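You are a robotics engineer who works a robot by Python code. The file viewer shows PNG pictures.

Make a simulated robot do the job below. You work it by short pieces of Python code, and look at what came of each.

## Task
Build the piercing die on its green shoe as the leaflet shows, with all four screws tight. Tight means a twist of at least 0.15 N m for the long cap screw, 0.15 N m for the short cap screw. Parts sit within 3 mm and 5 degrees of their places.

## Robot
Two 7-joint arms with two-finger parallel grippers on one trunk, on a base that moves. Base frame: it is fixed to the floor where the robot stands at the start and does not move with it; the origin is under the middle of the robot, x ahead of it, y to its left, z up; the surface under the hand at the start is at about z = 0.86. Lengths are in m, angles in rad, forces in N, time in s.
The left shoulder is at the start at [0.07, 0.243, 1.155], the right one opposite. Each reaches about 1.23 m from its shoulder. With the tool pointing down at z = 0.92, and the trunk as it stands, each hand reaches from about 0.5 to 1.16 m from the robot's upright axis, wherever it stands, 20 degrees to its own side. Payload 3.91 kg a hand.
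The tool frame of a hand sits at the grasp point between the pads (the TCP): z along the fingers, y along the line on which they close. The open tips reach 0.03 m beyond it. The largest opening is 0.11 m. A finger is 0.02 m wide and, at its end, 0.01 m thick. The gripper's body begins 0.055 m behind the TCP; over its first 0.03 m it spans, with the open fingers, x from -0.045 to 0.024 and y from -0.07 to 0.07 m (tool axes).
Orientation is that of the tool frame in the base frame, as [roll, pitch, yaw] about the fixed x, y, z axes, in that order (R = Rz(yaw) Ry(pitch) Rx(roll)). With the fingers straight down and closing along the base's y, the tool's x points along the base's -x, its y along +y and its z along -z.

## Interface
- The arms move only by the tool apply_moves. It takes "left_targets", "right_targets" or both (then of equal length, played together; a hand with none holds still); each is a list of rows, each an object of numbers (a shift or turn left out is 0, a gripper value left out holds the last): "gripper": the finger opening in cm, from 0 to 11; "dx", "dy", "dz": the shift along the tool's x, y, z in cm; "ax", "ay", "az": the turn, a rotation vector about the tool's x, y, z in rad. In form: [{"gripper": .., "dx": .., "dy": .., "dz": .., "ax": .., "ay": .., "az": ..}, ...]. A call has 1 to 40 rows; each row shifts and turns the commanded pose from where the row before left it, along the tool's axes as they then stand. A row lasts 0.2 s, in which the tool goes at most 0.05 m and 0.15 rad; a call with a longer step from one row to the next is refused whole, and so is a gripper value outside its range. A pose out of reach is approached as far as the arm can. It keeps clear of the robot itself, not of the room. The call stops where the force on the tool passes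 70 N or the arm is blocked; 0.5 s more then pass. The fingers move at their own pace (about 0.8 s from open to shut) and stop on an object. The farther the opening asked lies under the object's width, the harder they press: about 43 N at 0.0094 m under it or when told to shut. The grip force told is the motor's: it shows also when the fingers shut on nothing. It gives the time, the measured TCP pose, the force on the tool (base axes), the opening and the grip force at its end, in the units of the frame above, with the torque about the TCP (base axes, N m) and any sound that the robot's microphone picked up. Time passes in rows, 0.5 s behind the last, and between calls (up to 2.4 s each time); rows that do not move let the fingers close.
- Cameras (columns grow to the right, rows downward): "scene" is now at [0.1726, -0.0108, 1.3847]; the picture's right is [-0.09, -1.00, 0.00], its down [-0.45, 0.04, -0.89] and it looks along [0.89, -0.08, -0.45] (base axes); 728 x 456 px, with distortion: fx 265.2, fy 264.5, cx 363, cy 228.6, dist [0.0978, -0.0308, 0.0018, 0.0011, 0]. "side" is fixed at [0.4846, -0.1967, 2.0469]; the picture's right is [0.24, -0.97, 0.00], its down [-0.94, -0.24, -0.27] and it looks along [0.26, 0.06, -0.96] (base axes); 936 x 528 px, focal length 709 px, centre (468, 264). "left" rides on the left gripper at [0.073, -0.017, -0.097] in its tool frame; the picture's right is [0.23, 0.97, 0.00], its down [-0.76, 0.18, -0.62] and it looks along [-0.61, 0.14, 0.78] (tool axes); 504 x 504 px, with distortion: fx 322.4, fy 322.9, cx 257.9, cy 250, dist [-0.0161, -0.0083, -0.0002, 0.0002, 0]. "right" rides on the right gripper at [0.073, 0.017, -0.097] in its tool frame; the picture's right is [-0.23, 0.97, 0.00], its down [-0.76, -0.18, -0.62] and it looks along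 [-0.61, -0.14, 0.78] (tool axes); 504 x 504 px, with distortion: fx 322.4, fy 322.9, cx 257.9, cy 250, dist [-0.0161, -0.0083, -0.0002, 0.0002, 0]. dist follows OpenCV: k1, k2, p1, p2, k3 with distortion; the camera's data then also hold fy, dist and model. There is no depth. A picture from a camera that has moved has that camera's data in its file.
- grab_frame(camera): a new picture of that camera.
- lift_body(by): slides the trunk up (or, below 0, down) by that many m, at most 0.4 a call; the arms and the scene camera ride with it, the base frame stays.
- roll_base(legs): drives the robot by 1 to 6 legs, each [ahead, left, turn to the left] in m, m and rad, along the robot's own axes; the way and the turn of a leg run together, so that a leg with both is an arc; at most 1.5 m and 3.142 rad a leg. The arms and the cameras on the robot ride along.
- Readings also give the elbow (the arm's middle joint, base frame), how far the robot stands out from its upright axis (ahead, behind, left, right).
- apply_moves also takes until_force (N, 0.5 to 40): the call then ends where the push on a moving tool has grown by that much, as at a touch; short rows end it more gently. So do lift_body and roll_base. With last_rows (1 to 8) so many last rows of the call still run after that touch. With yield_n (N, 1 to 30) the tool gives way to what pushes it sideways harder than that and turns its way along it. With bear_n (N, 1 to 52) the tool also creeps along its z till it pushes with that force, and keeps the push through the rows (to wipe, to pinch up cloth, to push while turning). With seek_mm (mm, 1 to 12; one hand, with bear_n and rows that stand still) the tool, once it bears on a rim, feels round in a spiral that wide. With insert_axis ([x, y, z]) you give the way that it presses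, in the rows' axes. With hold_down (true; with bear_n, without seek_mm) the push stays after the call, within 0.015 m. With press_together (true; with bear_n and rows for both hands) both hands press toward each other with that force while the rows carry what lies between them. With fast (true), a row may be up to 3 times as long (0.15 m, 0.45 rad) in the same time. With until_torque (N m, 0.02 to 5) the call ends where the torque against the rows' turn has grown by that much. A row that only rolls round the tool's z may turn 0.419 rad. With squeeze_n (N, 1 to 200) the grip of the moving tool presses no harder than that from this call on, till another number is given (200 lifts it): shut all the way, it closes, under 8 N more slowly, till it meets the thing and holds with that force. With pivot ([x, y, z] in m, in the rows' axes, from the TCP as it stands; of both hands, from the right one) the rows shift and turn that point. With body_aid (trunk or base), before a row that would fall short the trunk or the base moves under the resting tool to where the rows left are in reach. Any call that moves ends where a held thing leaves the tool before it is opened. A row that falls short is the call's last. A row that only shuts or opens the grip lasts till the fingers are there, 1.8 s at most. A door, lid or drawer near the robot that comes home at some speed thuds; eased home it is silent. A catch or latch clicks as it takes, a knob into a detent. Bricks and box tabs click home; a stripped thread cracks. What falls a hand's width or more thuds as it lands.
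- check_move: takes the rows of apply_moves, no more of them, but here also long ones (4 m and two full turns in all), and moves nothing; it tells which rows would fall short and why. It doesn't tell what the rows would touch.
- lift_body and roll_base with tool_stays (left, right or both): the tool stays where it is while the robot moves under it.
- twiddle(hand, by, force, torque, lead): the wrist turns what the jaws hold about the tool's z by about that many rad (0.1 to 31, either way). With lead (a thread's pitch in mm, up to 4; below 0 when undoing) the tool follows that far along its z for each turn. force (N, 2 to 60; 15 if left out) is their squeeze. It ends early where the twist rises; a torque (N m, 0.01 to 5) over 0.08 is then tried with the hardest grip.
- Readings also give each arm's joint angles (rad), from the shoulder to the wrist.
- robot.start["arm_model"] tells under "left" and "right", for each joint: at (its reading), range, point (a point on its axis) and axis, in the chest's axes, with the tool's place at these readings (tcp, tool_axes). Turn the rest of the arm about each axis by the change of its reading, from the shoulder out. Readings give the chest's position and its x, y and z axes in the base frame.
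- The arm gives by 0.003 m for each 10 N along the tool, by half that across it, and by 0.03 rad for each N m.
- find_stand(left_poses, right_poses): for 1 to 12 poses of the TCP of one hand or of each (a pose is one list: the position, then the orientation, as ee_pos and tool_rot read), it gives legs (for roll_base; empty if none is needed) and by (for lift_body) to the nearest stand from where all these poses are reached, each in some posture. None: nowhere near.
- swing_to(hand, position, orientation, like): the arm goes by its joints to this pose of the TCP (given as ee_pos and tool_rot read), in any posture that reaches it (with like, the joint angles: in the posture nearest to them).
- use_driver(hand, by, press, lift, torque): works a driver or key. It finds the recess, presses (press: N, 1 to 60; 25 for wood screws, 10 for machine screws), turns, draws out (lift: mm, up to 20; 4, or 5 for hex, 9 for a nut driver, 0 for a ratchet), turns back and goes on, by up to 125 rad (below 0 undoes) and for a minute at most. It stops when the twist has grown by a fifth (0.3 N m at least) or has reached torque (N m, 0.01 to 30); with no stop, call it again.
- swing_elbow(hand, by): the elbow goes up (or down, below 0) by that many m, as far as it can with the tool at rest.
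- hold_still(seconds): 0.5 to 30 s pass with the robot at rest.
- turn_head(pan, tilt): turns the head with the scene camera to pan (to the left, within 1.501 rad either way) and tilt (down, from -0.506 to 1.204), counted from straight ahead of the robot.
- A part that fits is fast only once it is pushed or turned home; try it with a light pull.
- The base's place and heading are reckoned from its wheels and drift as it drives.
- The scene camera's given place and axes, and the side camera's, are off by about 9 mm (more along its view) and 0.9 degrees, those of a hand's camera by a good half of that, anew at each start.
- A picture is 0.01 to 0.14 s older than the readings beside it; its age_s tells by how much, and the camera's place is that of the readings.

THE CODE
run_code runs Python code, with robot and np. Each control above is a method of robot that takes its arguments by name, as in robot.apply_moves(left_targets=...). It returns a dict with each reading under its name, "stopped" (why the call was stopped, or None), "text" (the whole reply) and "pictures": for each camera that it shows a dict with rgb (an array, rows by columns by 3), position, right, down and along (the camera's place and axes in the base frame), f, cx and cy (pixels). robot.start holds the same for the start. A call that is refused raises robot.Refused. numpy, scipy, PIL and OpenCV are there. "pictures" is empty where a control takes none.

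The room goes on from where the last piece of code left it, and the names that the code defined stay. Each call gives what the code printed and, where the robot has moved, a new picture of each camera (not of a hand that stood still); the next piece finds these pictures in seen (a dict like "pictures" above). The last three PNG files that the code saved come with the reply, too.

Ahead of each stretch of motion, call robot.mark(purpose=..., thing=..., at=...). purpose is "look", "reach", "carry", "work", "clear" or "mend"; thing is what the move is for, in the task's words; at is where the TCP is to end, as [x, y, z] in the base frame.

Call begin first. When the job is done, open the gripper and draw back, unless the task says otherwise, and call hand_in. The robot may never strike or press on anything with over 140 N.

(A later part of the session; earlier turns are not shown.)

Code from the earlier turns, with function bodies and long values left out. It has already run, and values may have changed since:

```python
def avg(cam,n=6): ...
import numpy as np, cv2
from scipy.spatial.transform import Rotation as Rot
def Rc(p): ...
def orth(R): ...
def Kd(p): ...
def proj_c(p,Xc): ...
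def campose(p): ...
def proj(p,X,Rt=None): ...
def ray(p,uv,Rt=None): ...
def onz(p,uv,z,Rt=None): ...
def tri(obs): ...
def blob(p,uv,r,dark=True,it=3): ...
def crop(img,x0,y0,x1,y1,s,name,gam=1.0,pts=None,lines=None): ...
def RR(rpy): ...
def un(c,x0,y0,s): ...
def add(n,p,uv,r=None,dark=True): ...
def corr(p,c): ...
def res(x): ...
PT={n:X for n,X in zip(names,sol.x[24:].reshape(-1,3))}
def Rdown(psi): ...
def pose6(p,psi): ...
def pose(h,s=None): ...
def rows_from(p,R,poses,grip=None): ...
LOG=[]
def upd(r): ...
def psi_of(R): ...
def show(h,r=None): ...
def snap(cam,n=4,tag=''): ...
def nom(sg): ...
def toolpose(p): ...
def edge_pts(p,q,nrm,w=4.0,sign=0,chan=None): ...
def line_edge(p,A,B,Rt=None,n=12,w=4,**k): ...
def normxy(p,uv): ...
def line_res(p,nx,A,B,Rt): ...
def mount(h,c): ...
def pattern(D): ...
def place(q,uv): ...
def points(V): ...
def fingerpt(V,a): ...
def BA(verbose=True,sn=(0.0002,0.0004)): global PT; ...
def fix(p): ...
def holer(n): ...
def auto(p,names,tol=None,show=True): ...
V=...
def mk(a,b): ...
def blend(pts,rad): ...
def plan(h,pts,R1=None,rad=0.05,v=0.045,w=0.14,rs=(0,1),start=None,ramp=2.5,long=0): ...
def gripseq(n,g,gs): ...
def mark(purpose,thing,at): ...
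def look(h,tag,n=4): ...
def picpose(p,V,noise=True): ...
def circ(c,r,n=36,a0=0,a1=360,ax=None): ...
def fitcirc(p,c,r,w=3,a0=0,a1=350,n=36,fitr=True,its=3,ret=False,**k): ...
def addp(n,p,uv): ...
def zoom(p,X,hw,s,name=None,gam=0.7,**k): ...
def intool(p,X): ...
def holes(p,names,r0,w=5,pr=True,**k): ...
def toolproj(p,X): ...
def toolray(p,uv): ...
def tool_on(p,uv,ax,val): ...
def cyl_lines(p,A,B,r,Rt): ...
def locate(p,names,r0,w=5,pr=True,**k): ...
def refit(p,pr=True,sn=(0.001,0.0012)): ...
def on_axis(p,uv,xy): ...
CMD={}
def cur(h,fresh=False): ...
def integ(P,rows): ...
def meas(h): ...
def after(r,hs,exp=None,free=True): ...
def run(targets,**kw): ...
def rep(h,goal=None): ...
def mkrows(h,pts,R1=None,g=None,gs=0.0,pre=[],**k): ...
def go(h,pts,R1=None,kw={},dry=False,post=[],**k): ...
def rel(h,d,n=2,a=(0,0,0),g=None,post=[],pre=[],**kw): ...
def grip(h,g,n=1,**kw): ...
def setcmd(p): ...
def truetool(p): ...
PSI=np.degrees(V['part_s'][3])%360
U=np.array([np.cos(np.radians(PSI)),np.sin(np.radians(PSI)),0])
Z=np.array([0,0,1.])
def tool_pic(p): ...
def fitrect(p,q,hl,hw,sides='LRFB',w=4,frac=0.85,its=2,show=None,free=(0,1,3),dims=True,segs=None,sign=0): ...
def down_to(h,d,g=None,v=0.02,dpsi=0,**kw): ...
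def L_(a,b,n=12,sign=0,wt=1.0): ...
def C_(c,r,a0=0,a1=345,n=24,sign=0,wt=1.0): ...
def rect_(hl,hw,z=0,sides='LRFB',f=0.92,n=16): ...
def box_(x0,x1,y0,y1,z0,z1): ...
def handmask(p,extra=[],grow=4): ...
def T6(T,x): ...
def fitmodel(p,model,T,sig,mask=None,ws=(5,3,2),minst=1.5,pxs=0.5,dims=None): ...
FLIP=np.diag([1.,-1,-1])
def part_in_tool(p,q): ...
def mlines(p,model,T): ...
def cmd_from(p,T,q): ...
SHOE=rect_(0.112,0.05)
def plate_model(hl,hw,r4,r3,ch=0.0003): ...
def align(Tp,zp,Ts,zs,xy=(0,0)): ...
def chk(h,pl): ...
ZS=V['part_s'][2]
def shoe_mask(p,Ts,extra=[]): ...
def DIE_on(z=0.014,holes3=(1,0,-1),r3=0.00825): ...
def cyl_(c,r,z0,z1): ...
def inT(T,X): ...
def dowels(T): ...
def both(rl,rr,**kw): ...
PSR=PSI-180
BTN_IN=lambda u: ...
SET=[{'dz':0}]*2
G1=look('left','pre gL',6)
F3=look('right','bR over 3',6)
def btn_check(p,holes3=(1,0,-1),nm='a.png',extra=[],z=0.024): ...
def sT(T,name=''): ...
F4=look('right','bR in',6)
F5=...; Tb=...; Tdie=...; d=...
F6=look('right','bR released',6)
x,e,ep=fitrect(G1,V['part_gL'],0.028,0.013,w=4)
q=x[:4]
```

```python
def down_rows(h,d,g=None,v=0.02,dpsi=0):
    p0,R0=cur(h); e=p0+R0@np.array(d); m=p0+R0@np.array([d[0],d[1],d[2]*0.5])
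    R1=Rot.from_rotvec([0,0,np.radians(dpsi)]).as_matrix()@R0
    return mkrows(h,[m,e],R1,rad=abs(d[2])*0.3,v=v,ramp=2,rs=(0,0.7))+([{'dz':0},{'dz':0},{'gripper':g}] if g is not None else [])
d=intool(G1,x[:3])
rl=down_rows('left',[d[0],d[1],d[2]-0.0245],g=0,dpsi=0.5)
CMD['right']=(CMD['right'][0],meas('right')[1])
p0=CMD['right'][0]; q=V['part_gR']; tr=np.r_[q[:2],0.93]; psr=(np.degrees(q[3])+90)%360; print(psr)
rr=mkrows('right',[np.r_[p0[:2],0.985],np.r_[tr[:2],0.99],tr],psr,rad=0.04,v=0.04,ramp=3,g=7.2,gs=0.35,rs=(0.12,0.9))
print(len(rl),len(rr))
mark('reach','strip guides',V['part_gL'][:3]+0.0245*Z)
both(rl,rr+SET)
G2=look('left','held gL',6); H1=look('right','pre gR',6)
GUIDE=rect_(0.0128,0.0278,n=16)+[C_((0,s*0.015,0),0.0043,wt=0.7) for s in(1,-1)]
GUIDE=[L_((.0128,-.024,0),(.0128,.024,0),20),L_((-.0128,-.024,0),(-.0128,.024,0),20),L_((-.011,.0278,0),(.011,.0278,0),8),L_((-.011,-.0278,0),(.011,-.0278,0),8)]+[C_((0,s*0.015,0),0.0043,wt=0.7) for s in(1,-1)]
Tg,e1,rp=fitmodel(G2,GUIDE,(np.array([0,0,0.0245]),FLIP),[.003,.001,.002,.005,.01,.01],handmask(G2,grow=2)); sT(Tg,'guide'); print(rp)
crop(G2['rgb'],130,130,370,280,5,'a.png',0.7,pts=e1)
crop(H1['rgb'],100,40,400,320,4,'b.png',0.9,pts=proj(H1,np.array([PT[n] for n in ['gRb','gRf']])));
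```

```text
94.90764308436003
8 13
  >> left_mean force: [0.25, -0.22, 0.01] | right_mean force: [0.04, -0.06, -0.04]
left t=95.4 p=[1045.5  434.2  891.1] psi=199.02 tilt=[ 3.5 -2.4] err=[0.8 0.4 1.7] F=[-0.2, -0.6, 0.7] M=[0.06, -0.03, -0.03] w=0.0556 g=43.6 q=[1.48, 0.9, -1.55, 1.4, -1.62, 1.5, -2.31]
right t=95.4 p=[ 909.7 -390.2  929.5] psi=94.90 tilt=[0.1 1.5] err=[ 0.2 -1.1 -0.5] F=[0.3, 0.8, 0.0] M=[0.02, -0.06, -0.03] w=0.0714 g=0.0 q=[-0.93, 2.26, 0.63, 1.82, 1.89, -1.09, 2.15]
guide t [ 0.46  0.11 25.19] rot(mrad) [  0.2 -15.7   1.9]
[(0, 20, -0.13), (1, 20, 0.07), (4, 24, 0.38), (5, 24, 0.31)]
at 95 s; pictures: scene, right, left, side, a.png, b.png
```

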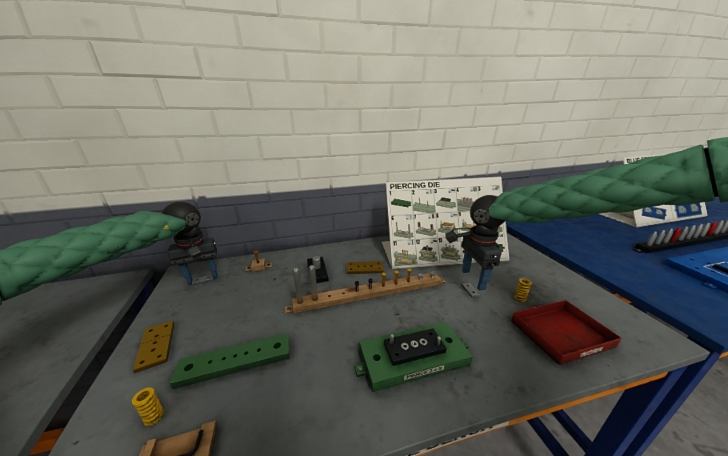

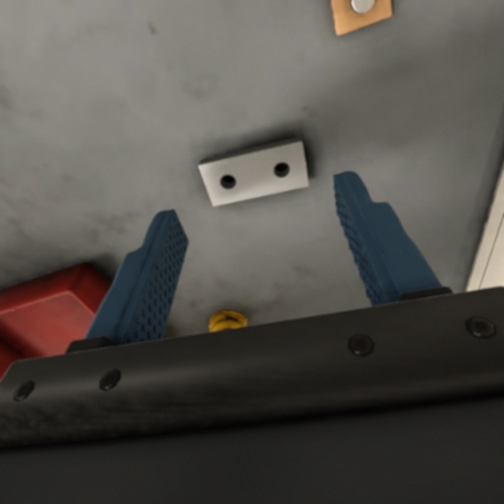

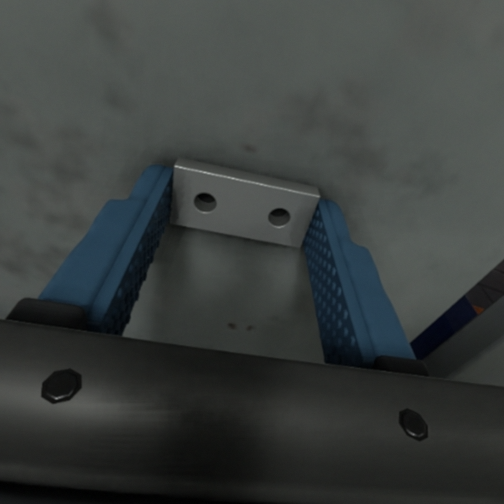

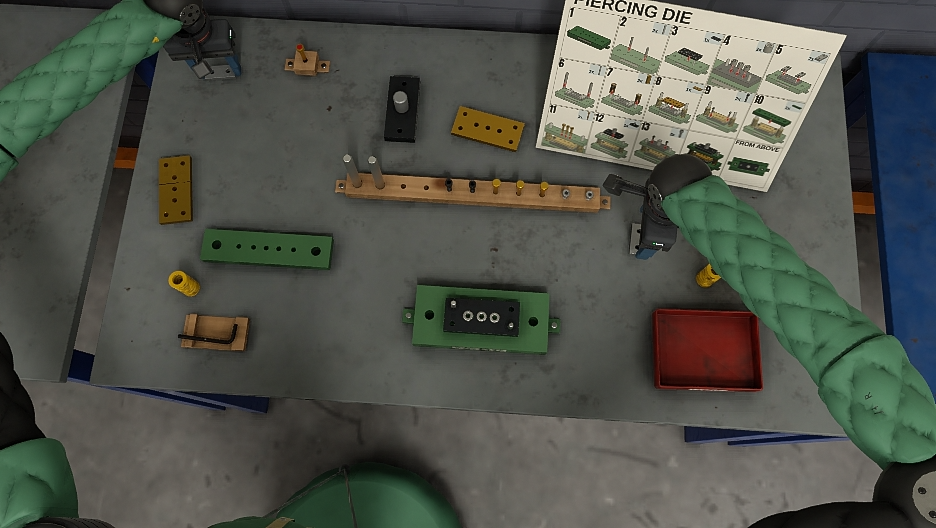

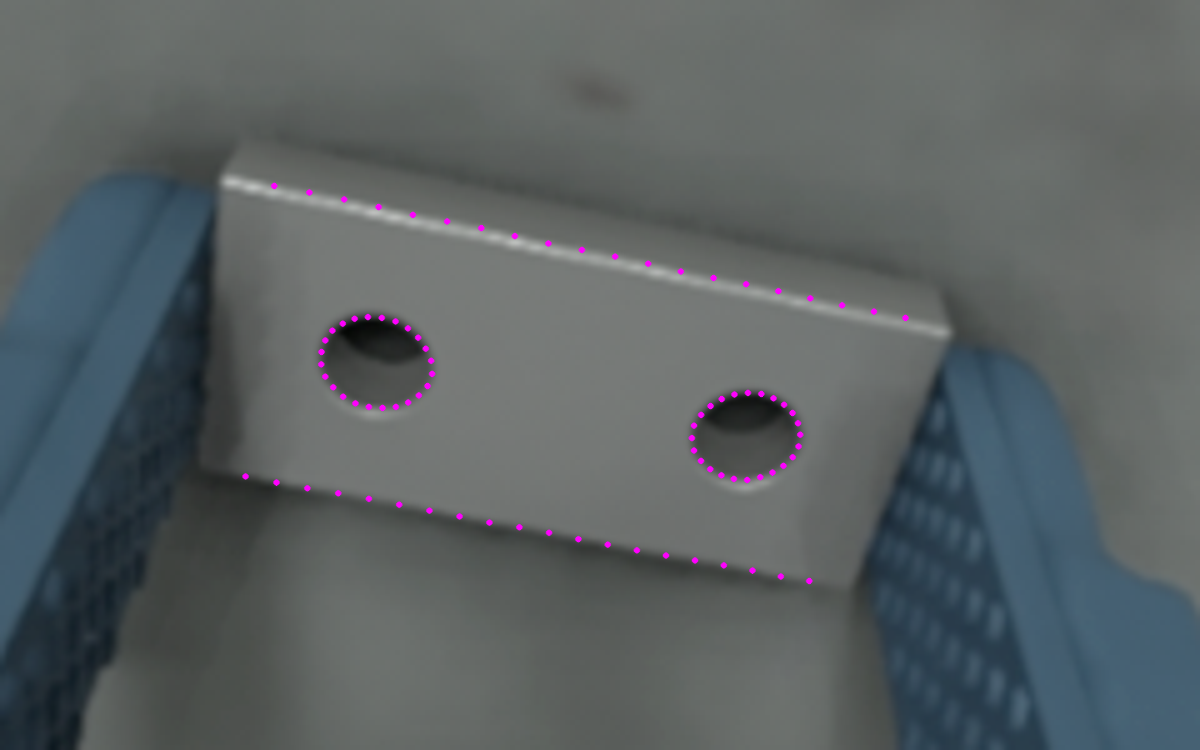

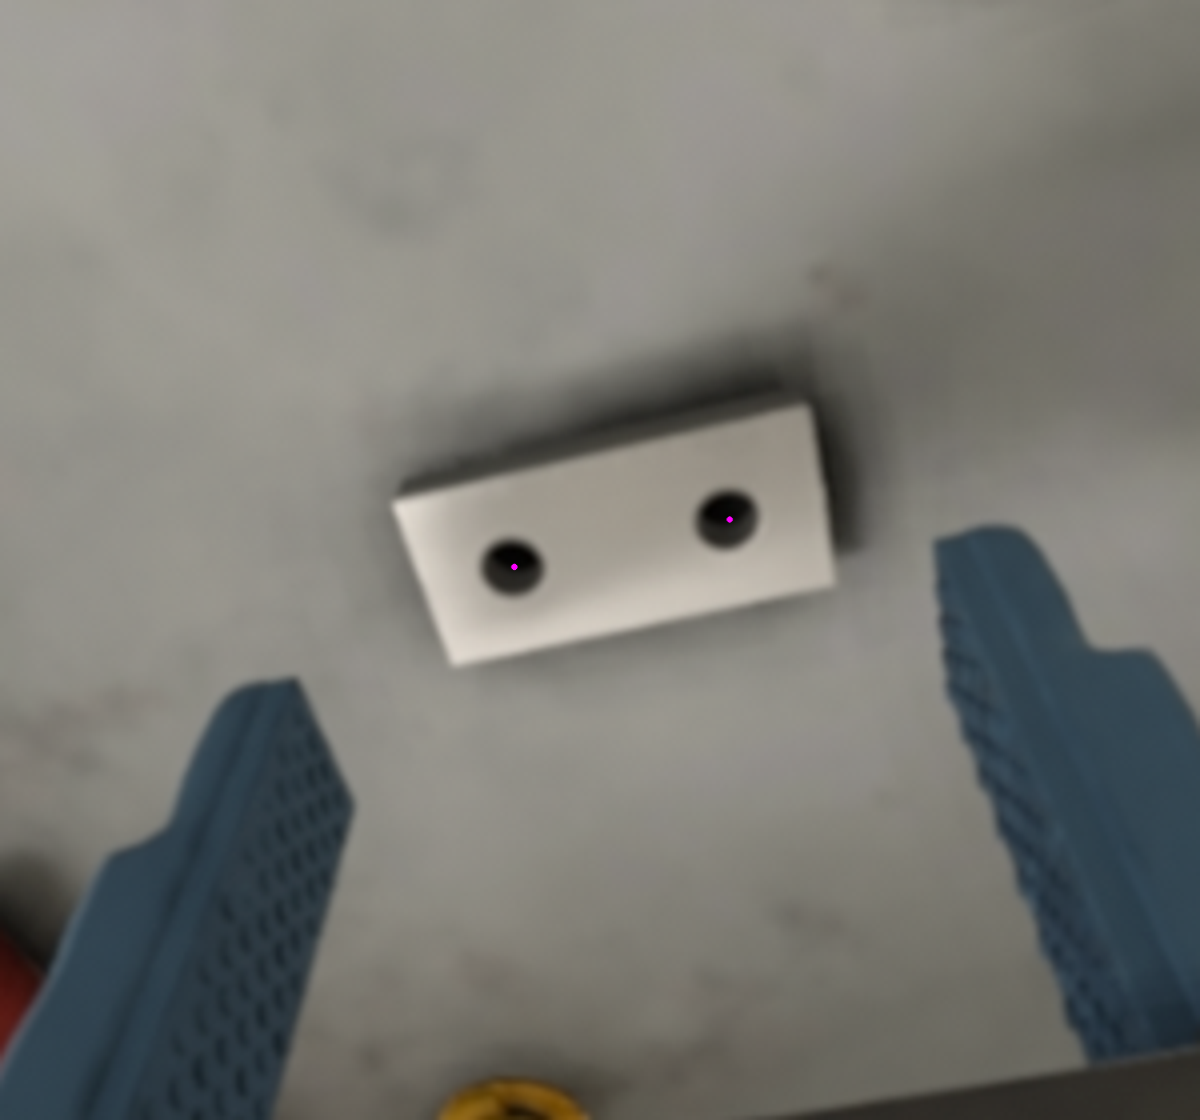

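```python
holes(H1,['gRb','gRf'],0.0044,w=3,sign=1)
BA(0,sn=(0.001,0.0012)); refit(H1); setcmd(H1); print(V['mright'],V['oright'],V['part_gR'],np.degrees(V['part_gR'][3]))
x,e,ep=fitrect(H1,V['part_gR'],0.028,0.013,w=3); print(x,e,np.degrees(x[3]),psi_of(truetool(H1)[1]))
d=intool(H1,x[:3]); print(d)
rr=down_rows('right',[d[0],d[1],d[2]-0.0248],g=0,dpsi=np.degrees(x[3])+90-psi_of(truetool(H1)[1]))
ZS=V['part_s'][2]; SC=V['part_s'][:3].copy()
p0=CMD['left'][0]; tl=SC-0.048*U+0.0745*Z
rl=mkrows('left',[np.r_[p0[:2],0.985],[0.78,0.2,1.03],np.r_[tl[:2],1.0],tl],PSI,rad=[0.05,0.12,0.035],v=0.047,ramp=3,rs=(0.1,0.85))
print(len(rl),len(rr))
mark('carry','left strip guide (right hand grips the other)',tl)
both(rl+SET,rr)
G3=look('left','gL over dowel',6); H2=look('right','held gR',6)
BT3=BTN_IN(0)+BTN_IN(-0.022)+BTN_IN(0.022)
def guide_check(p,u,nm='a.png',Tg0=None,extra=[]):
    Tg,e1,rp=fitmodel(p,GUIDE,Tg0 or (np.array([0,0,0.025]),FLIP),[.003,.001,.001,.004,.006,.01],handmask(p,grow=2)); sT(Tg,'guide'); print(rp)
    T0=part_in_tool(p,V['part_s']); occ=[inT(Tg,box_(-.013,.013,-.028,.028,0,-.008))]+dowels(T0)+[inT(T0,e) for e in extra]
    Tdie,e2,rp=fitmodel(p,rect_(0.0617,0.0277,0.014)+BT3,T0,[.002,.002,.002,.002,.002,.006],handmask(p,occ,2),ws=(7,4,2.5,2)); sT(T0,'prior'); sT(Tdie,'die'); print(rp)
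    Ts,e3,rp=fitmodel(p,SHOE+[C_((s*.087,0,0),0.0079) for s in(1,-1)],T0,[.002,.002,.002,.002,.002,.002],handmask(p,occ+[inT(T0,box_(-.062,.062,-.028,.028,0,.014))],2),ws=(7,4,2.5,2)); sT(Ts,'shoe'); print(rp)
    s=np.sign(u); crop(p['rgb'],80,0,430,340,3.6,nm,0.6,pts=np.vstack([e1,e2,e3]),lines=[toolproj(p,inT(Ts,circ([u,-s*0.015,0.0355],0.0037)))])
    return Tg,Tdie,Ts
Tg,Tdie,Ts=guide_check(G3,-0.048)
Tg2,e1,rp=fitmodel(H2,GUIDE,(np.array([0,0,0.025]),FLIP),[.003,.001,.002,.005,.01,.01],handmask(H2,grow=2)); sT(Tg2,'right guide'); print(rp)
```

```text
gRb off [-0.36 -0.11  0.  ] dia 8.18 rms 0.05
gRf off [-0.34 -0.21  0.  ] dia 8.25 rms 0.04
pic 49 shift [ 0.19  0.08  0.02  0.02 -0.06 -0.02] res {'gRb': [0.0, 0.0], 'gRf': [-0.0, -0.0]}
cmd fix [ 0.41 -0.54 -0.21]
[ 0.     -0.0012 -0.0023  0.0048  0.0067  0.0042] [ 0.0006 -0.0003  0.0027] [ 0.9094 -0.3891  0.8655  0.0876] 5.018534612845225
[ 0.9096 -0.389   0.8655  0.0884  0.028   0.013 ] 0.04534637197639017 5.067470711771679 94.89841075471891
[ 0.0011 -0.0004  0.0641]
20 7
  >> stops so far: 1, the hardest at 104 N | stopped in row 14 (right hand): the force on the tool passed its limit at 104 N (the readings are from after the stop); the commanded pose is now the measured one
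left t=98.6 p=[ 767.8  144.  1020.9] psi=258.76 tilt=[8.3 2. ] err=[ 74.4 253.9  61.3] F=[0.8, -0.4, -1.3] M=[-0.01, 0.0, 0.0] w=0.0556 g=43.4 q=[1.64, 0.83, -1.51, 2.17, -1.49, 1.64, -0.43]
right t=98.6 p=[ 908.3 -387.3  889. ] psi=95.01 tilt=[ 0.1 -0.8] err=[-1.2  1.7 -1.3] F=[-0.1, 0.5, -1.5] M=[-0.01, -0.01, 0.0] w=0.0556 g=42.4 q=[-0.99, 2.28, 0.63, 1.8, 1.86, -1.03, 2.17]
guide t [ 0.51  0.19 25.1 ] rot(mrad) [-0.5 -8.2  4.4]
[(0, 20, -0.08), (1, 19, 0.14), (4, 24, 0.0), (5, 24, 0.17)]
<string>:17: RuntimeWarning: invalid value encountered in cast
Traceback (most recent call last):
  File "code53", line 22, in <module>
    Tg,Tdie,Ts=guide_check(G3,-0.048)
               ~~~~~~~~~~~^^^^^^^^^^^
  File "code53", line 18, in guide_check
    Tdie,e2,rp=fitmodel(p,rect_(0.0617,0.0277,0.014)+BT3,T0,[.002,.002,.002,.002,.002,.006],handmask(p,occ,2),ws=(7,4,2.5,2)); sT(T0,'prior'); sT(Tdie,'die'); print(rp)
               ~~~~~~~~^^^^^^^^^^^^^^^^^^^^^^^^^^^^^^^^^^^^^^^^^^^^^^^^^^^^^^^^^^^^^^^^^^^^^^^^^^^^^^^^^^^^^^^^^^^^^^^^^^^^^^
ValueError: operands could not be broadcast together with shapes (0,2) (0,)
at 99 s; hardest force stop 104 N; pictures: scene, right, left, side
```

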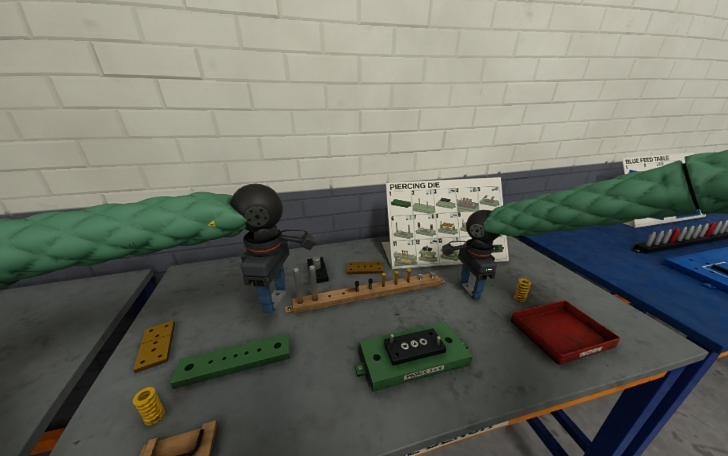

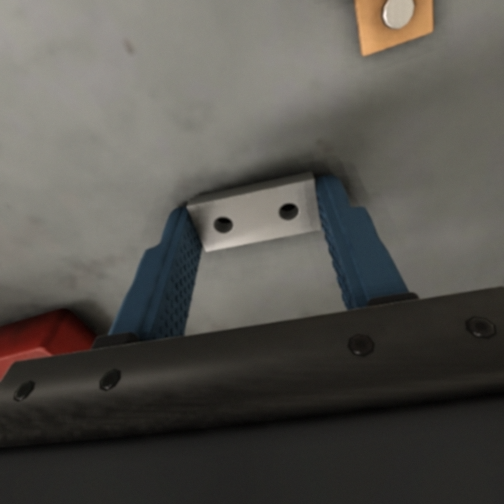

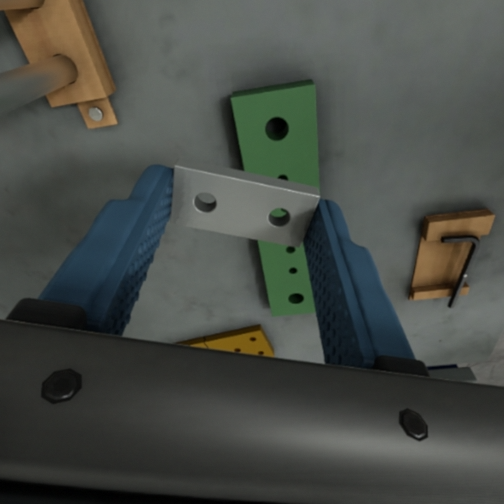

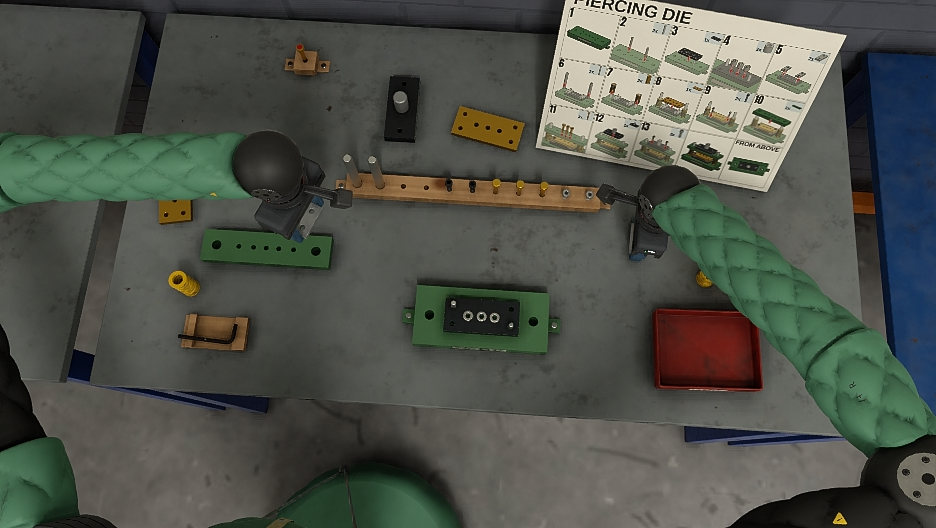

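```python
for l in LOG[-4:]: print(l['t'],l['chest position'],l['chest axes'][0],l['chest axes'][1],l['trunk travel left (down, up)'],l['robot x, y, heading'])
print(LOG[-1]['text'])
Tg2,e1,rp=fitmodel(H2,GUIDE,(np.array([0,0,0.024]),FLIP),[.003,.001,.003,.01,.03,.01],handmask(H2,grow=2)); sT(Tg2,'right guide'); print(rp)
crop(H2['rgb'],150,140,370,280,6,'a.png',0.8,pts=e1);
print(CMD['left'][0],CMD['right'][0])
```

```text
91.2 [0.157, 0.0015, 1.1526] [1.0, 0.0014, -0.0095] [-0.0014, 1.0, -0.001] [-0.598, 0.342] [0.1441, -0.0038, 0.001]
91.8 [0.157, 0.0017, 1.1527] [1.0, 0.0018, -0.0095] [-0.0018, 1.0, -0.0012] [-0.598, 0.342] [0.1442, -0.0038, 0.001]
95.4 [0.1563, -0.0003, 1.1509] [0.9999, 0.0019, -0.0099] [-0.0019, 1.0, 0.0] [-0.598, 0.342] [0.1442, -0.0037, 0.001]
98.6 [0.1548, 0.0011, 1.152] [1.0, 0.0013, -0.0086] [-0.0013, 1.0, -0.0013] [-0.599, 0.341] [0.1441, -0.0037, 0.001]
t: 98.6
left_ee_pos: [0.7666, 0.1442, 1.0216]
left_tool_rot: [-3.136, 0.002, -1.767]
left_contact_force: [0.8, -0.4, -1.3]
left_moment: [-0.01, 0.0, 0.0]
left_gripper_width: 0.0556
left_grip_force: 43.4
left_joint angles: [1.635, 0.833, -1.506, 2.166, -1.487, 1.637, -0.431]
left_elbow: [0.6049, 0.6157, 1.1787]
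right_ee_pos: [0.908, -0.3882, 0.8909]
right_tool_rot: [3.14, -0.002, 1.656]
right_contact_force: [-0.1, 0.5, -1.5]
right_moment: [-0.01, -0.01, 0.0]
right_gripper_width: 0.0556
right_grip_force: 42.4
right_joint angles: [-0.991, 2.278, 0.628, 1.805, 1.855, -1.035, 2.173]
right_elbow: [0.5399, -0.6391, 1.3296]
left joints allow a turn about the tool's z of: [2.443, -3.491]
right joints allow a turn about the tool's z of: [1.047, -5.061]
trunk travel left (down, up): [-0.599, 0.341]
robot x, y, heading: [0.1441, -0.0037, 0.001]
stands out: [0.833, 0.27, 0.7, 0.738]
chest position: [0.1548, 0.0011, 1.152]
chest axes: [[1.0, 0.0013, -0.0086], [-0.0013, 1.0, -0.0013], [0.0086, 0.0013, 1.0]]
head pan, tilt: [-0.091, 0.457]
stops so far: 1, the hardest at 104 N
stopped in row 14 (right hand): the force on the tool passed its limit at 104 N (the readings are from after the stop); the commanded pose is now the measured one
right guide t [-0.47 -0.43 24.04] rot(mrad) [  1.3 -28.3  -2.1]
[(0, 19, -0.08), (1, 20, -0.01), (4, 24, 0.3), (5, 24, 0.33)]
[0.7678 0.144  1.0209] [ 0.9096 -0.389   0.889 ]
at 99 s; pictures: a.png
```

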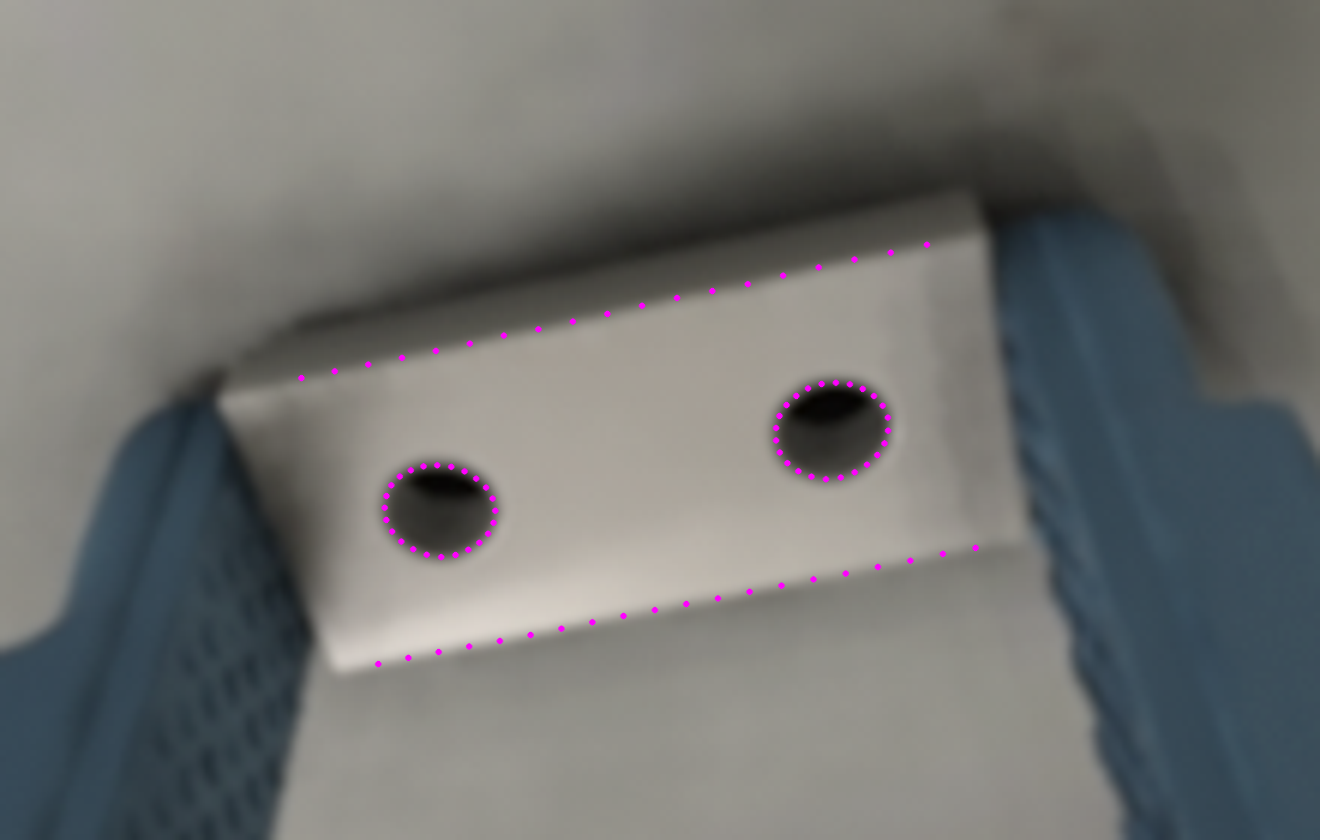

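```python
CMD['right']=meas('right'); CMD['left']=meas('left')
p0=CMD['right'][0]
rr=mkrows('right',[np.r_[p0[:2],0.955],np.r_[p0[:2]+[-0.03,0.02],0.985]],PSR,rad=0.02,v=0.025,ramp=2,rs=(0.3,1))
tl=SC-0.048*U+0.0745*Z
rl=[{'dz':0}]*3+mkrows('left',[np.r_[tl[:2],1.005],tl],PSI,rad=0.04,v=0.04,ramp=3,rs=(0,0.8))
mark('carry','left strip guide',tl)
both(rl+SET,rr)
G3=look('left','gL over dowel',6)
Tg,Tdie,Ts=guide_check(G3,-0.048)
```

```text
>> left_mean force: [-0.18, -0.31, -0.88] | right_mean force: [-0.11, -0.01, -0.9] | stops so far: 1, the hardest at 104 N
left t=102.6 p=[ 694.8 -109.7  960.4] psi=279.94 tilt=[-3.9 -1.1] err=[1.4 0.1 0.8] F=[0.1, -0.1, -1.1] M=[0.01, 0.0, 0.02] w=0.0556 g=42.8 q=[1.59, 0.35, -1.58, 2.1, -1.56, 1.55, 0.35]
right t=102.6 p=[ 878.1 -368.9  983.5] psi=99.97 tilt=[1.4 4.8] err=[-0.3 -1.5 -1.5] F=[-0.3, 0.7, -1.4] M=[-0.01, -0.03, 0.0] w=0.0556 g=42.7 q=[-0.84, 2.24, 0.66, 1.9, 1.9, -1.16, 2.13]
guide t [ 0.38  0.22 25.22] rot(mrad) [-0.  -5.2  1.7]
[(0, 20, -0.06), (1, 20, 0.08), (4, 24, 0.13), (5, 24, -0.03)]
prior t [47.83  0.76 75.31] rot(mrad) [ 4.1 -0.4 -5.8]
die t [47.84  0.19 73.87] rot(mrad) [ 5.2 -0.8 -1.6]
[(2, 17, 0.32), (3, 14, -0.62), (4, 24, 0.09), (5, 24, 0.29), (6, 24, -0.22), (7, 24, 0.39), (8, 9, -1.05), (9, 6, -0.54)]
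shoe t [48.1   0.45 74.31] rot(mrad) [ 4.3 -0.  -5.4]
[(0, 15, 0.1), (2, 12, -0.02), (3, 9, 0.05)]
at 103 s; pictures: scene, right, left, side, a.png
```

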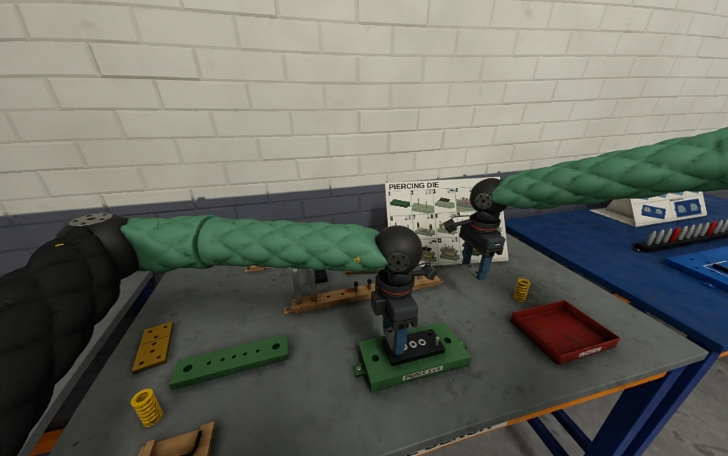

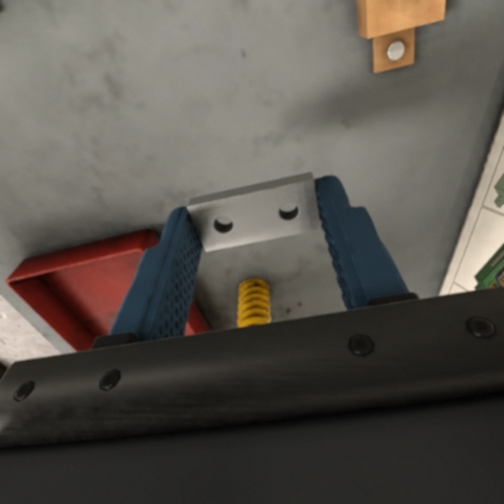

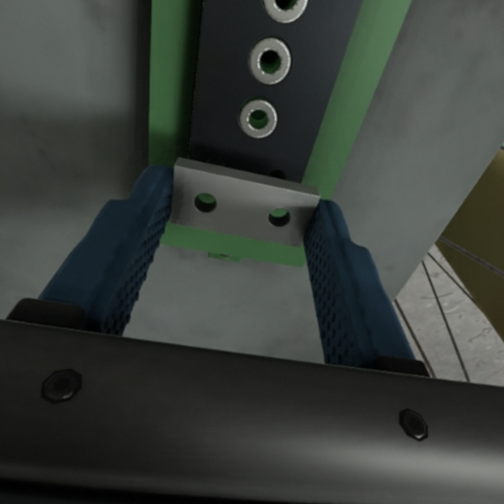

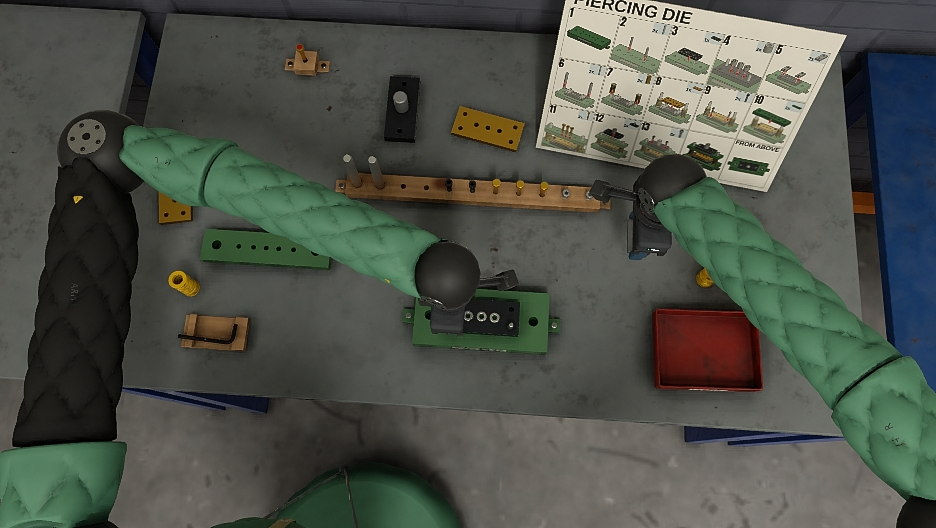

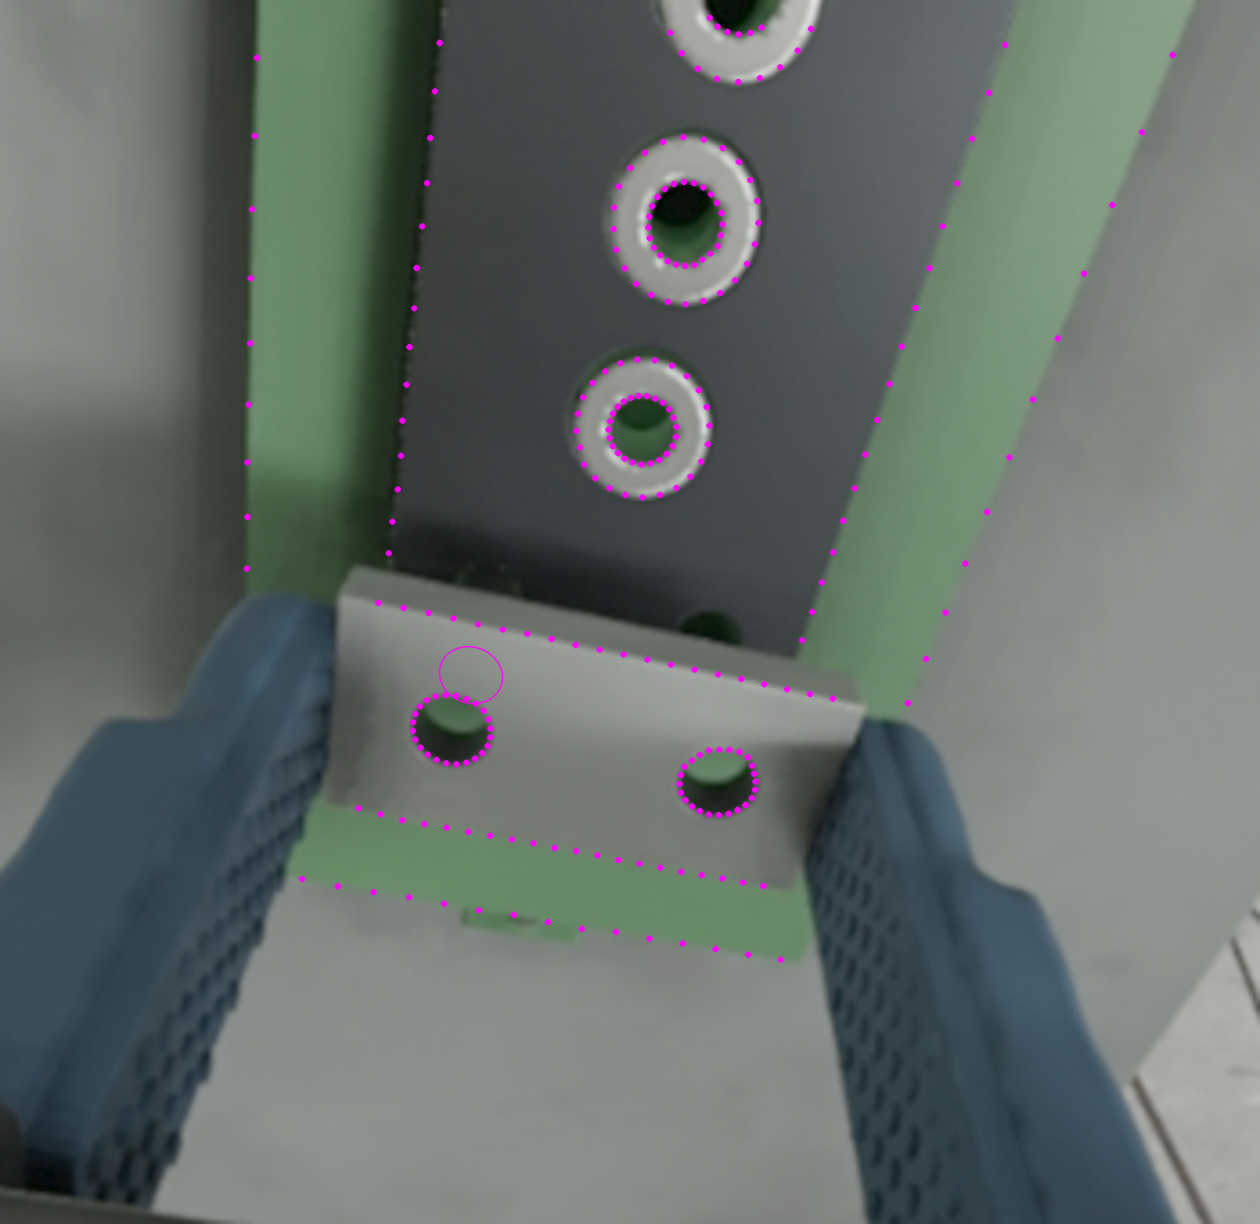

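```python
cmd_from(G3,Ts,V['part_s'])
d,rz=align(Tg,-0.008,Ts,0.035,xy=(-0.048,0))
mark('carry','left strip guide',SC-0.048*U+0.047*Z)
r=rel('left',[0,0,0.028],7,pre=[dict(dx=d[0]*100,dy=d[1]*100,dz=0.2,az=rz[2]*0.8)],until_force=5)
G4=look('left','gL down',6)
Tg,Tdie,Ts=guide_check(G4,-0.048,Tg0=Tg); d,rz=align(Tg,-0.008,Ts,0.014,xy=(-0.048,0))
```

```text
cmd fix [ 0.48  0.25 -0.51] tilt [-4.2 -0.8] psi 279.96
shift [-0.23  0.64  6.09] turn [ 4.3  5.2 -7.1]
  >> stops so far: 1, the hardest at 104 N | stopped in row 8 (left hand): the force on the tool changed by as much as was asked; the commanded pose now lies on the row's line, as far along as the tool got
left t=105.0 p=[ 693.4 -109.4  932.7] psi=280.52 tilt=[-7.5 -0.6] err=[-0.3  0.1  3.2] F=[0.4, -0.3, -0.3] M=[0.05, -0.01, -0.01] w=0.0556 g=43.4 q=[1.56, 0.35, -1.61, 2.1, -1.6, 1.54, 0.36]
guide t [ 0.73  0.09 24.57] rot(mrad) [ 1.4 -8.8  1.9]
[(0, 20, -0.06), (1, 20, 0.02), (4, 23, -0.55), (5, 24, 0.28)]
prior t [48.47 -0.06 47.5 ] rot(mrad) [7.5 0.8 4.3]
die t [48.36 -0.15 46.67] rot(mrad) [8.1 0.4 2.6]
[(2, 14, 0.16), (3, 11, -0.24), (4, 24, 0.25), (5, 24, 0.05), (6, 24, -0.14), (7, 24, 0.35), (8, 9, -1.17), (9, 5, -0.86)]
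shoe t [48.32  0.11 47.51] rot(mrad) [7.7 1.9 4.9]
[(0, 14, 0.08), (2, 10, -0.05), (3, 8, -0.06), (5, 22, 0.15)]
shift [-0.36 -0.1   1.03] turn [ 6.2 10.7  3.1]
at 105 s; pictures: scene, left, side, a.png
```

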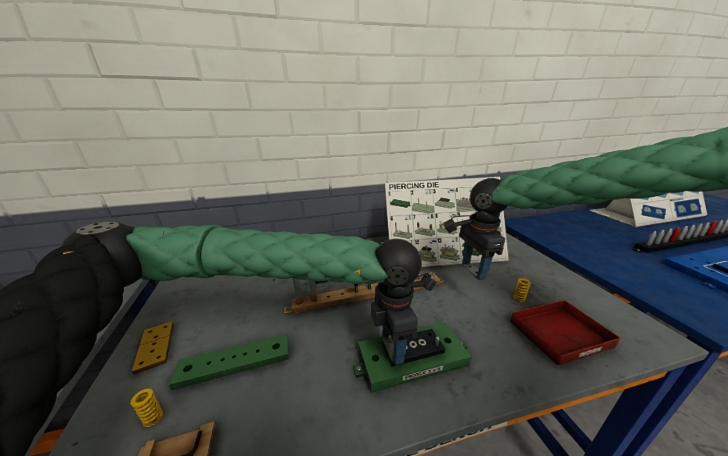

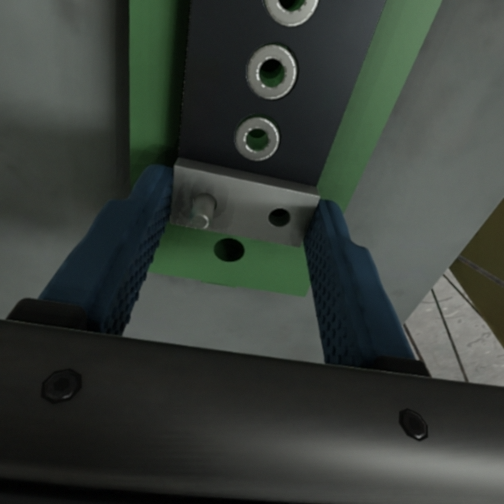

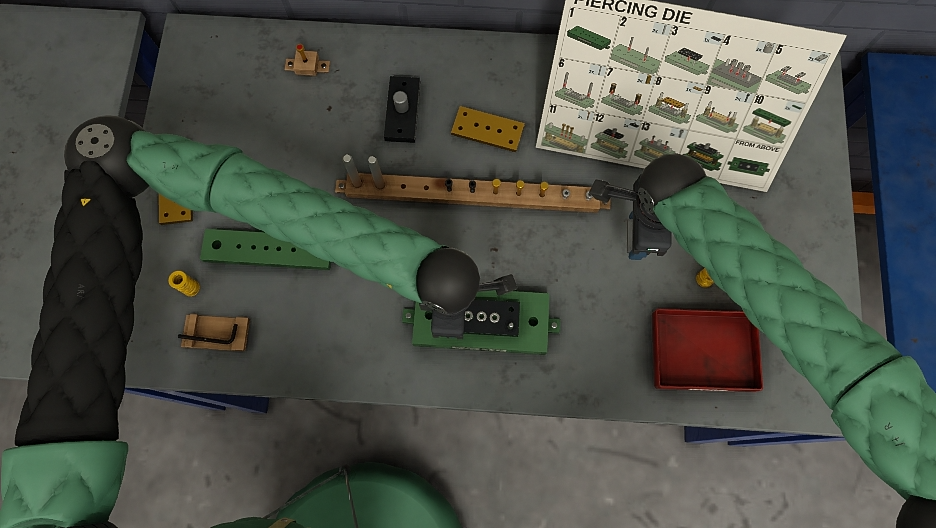

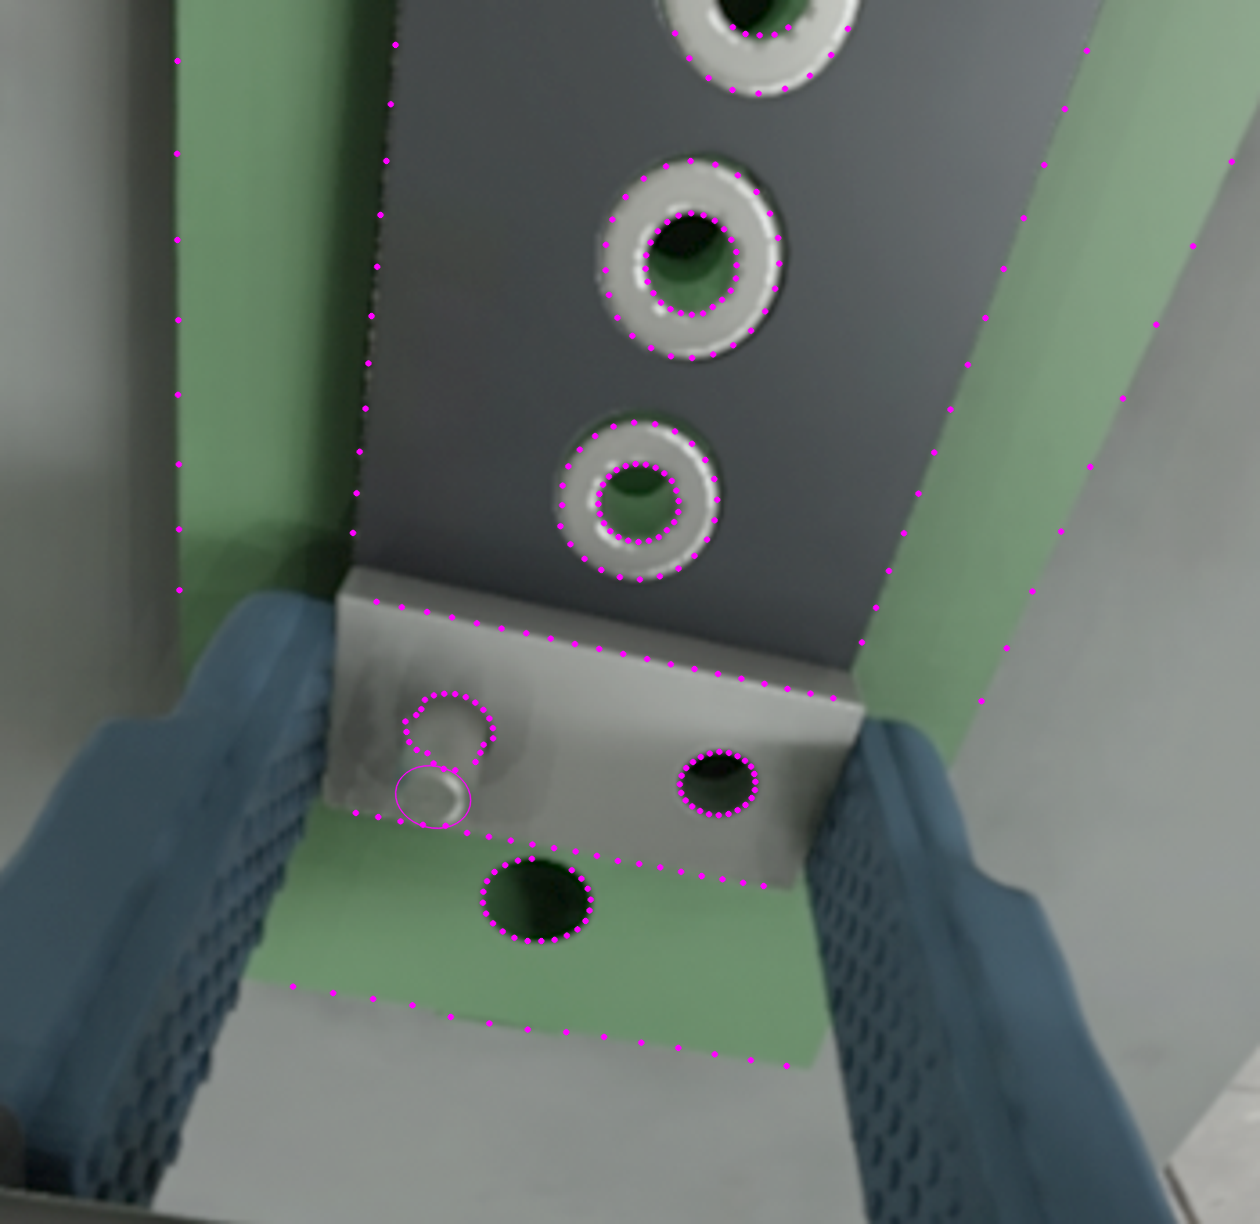

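```python
cmd_from(G4,Ts,V['part_s'])
mark('clear','left strip guide',CMD['left'][0])
grip('left',6.8)
G5=look('left','gL released',4)
crop(G5['rgb'],130,100,370,300,4,'b.png',0.6)
p0=CMD['left'][0]; tl=np.r_[PT['post2'][:2],1.045]
rl=mkrows('left',[np.r_[p0[:2],1.03],np.r_[tl[:2]-[0.03,0.03],1.06],tl],PSI,rad=[0.05,0.03],v=0.042,ramp=3,g=3.2,gs=0.35)
p0=CMD['right'][0]; tr=SC+0.048*U+0.074*Z
rr=[{'dz':0}]*5+mkrows('right',[np.r_[tr[:2],1.0],tr],PSR,rad=0.035,v=0.035,ramp=3)
print(len(rl),len(rr))
mark('carry','right strip guide (left hand reaches for a guide post)',tr)
both(rl,rr+SET)
I1=look('left','pre post2',6); H3=look('right','gR over dowel',6)
GL=box_(-.061,-.035,-.028,.028,0.014,0.022)
Tg,Tdie,Ts=guide_check(H3,0.048,Tg0=(np.array([-0.0005,-0.0004,0.024]),FLIP),extra=[GL])
crop(I1['rgb'],120,60,380,360,4,'c.png',0.7,pts=proj(I1,np.array([PT[n] for n in ['post1','post2']])));
```

```text
cmd fix [-0.1  -0.11  0.07] tilt [-7.9  0.5] psi 280.55
  >> left_mean force: [-0.17, 0.13, -0.21] | right_mean force: [0.29, 0.22, -0.8] | stops so far: 1, the hardest at 104 N
left t=105.8 p=[ 693.5 -109.5  932.8] psi=280.46 tilt=[-8.5  1.7] err=[-0.1  0.   0. ] F=[0.7, -0.5, -1.0] M=[0.0, 0.02, 0.0] w=0.0676 g=0.1 q=[1.56, 0.34, -1.61, 2.09, -1.6, 1.54, 0.36]
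12 16
  >> left_mean force: [-0.01, 0.01, -0.32] | right_mean force: [0.32, 0.05, -0.67] | stops so far: 1, the hardest at 104 N
left t=109.4 p=[ 892.1   73.7 1045.4] psi=280.53 tilt=[ 0.9 -3.1] err=[-1.8 -1.   0.4] F=[-0.1, -0.2, -0.1] M=[0.01, 0.02, -0.01] w=0.0324 g=0.1 q=[1.65, 0.62, -1.5, 1.83, -1.48, 1.66, -0.17]
right t=109.4 p=[ 711.  -204.5  957. ] psi=100.00 tilt=[2.1 3.5] err=[ 0.4 -0.2 -2.1] F=[-0.5, 0.5, -0.6] M=[-0.01, 0.0, -0.04] w=0.0556 g=42.7 q=[-0.81, 2.38, 0.68, 2.32, 1.78, -1.0, 2.65]
guide t [-0.05 -0.23 23.32] rot(mrad) [-0.3 -8.2 -1.2]
[(0, 19, -0.06), (1, 20, 0.19), (4, 24, 0.24), (5, 24, 0.26)]
prior t [48.05 -0.83 72.03] rot(mrad) [ 2.7 -3.  -4.8]
die t [47.83 -2.02 72.97] rot(mrad) [  1.9  -2.5 -12.8]
[(2, 19, 0.08), (3, 17, -0.59), (4, 24, 0.28), (5, 24, 0.24), (6, 24, 0.09), (7, 24, 0.41), (8, 24, 0.05), (9, 24, 0.48)]
shoe t [47.97 -2.14 73.69] rot(mrad) [ 2.8 -3.  -5.1]
[(1, 13, 0.01), (2, 14, 0.02), (3, 10, 0.03)]
at 109 s; pictures: scene, right, left, side, b.png, a.png, c.png
```

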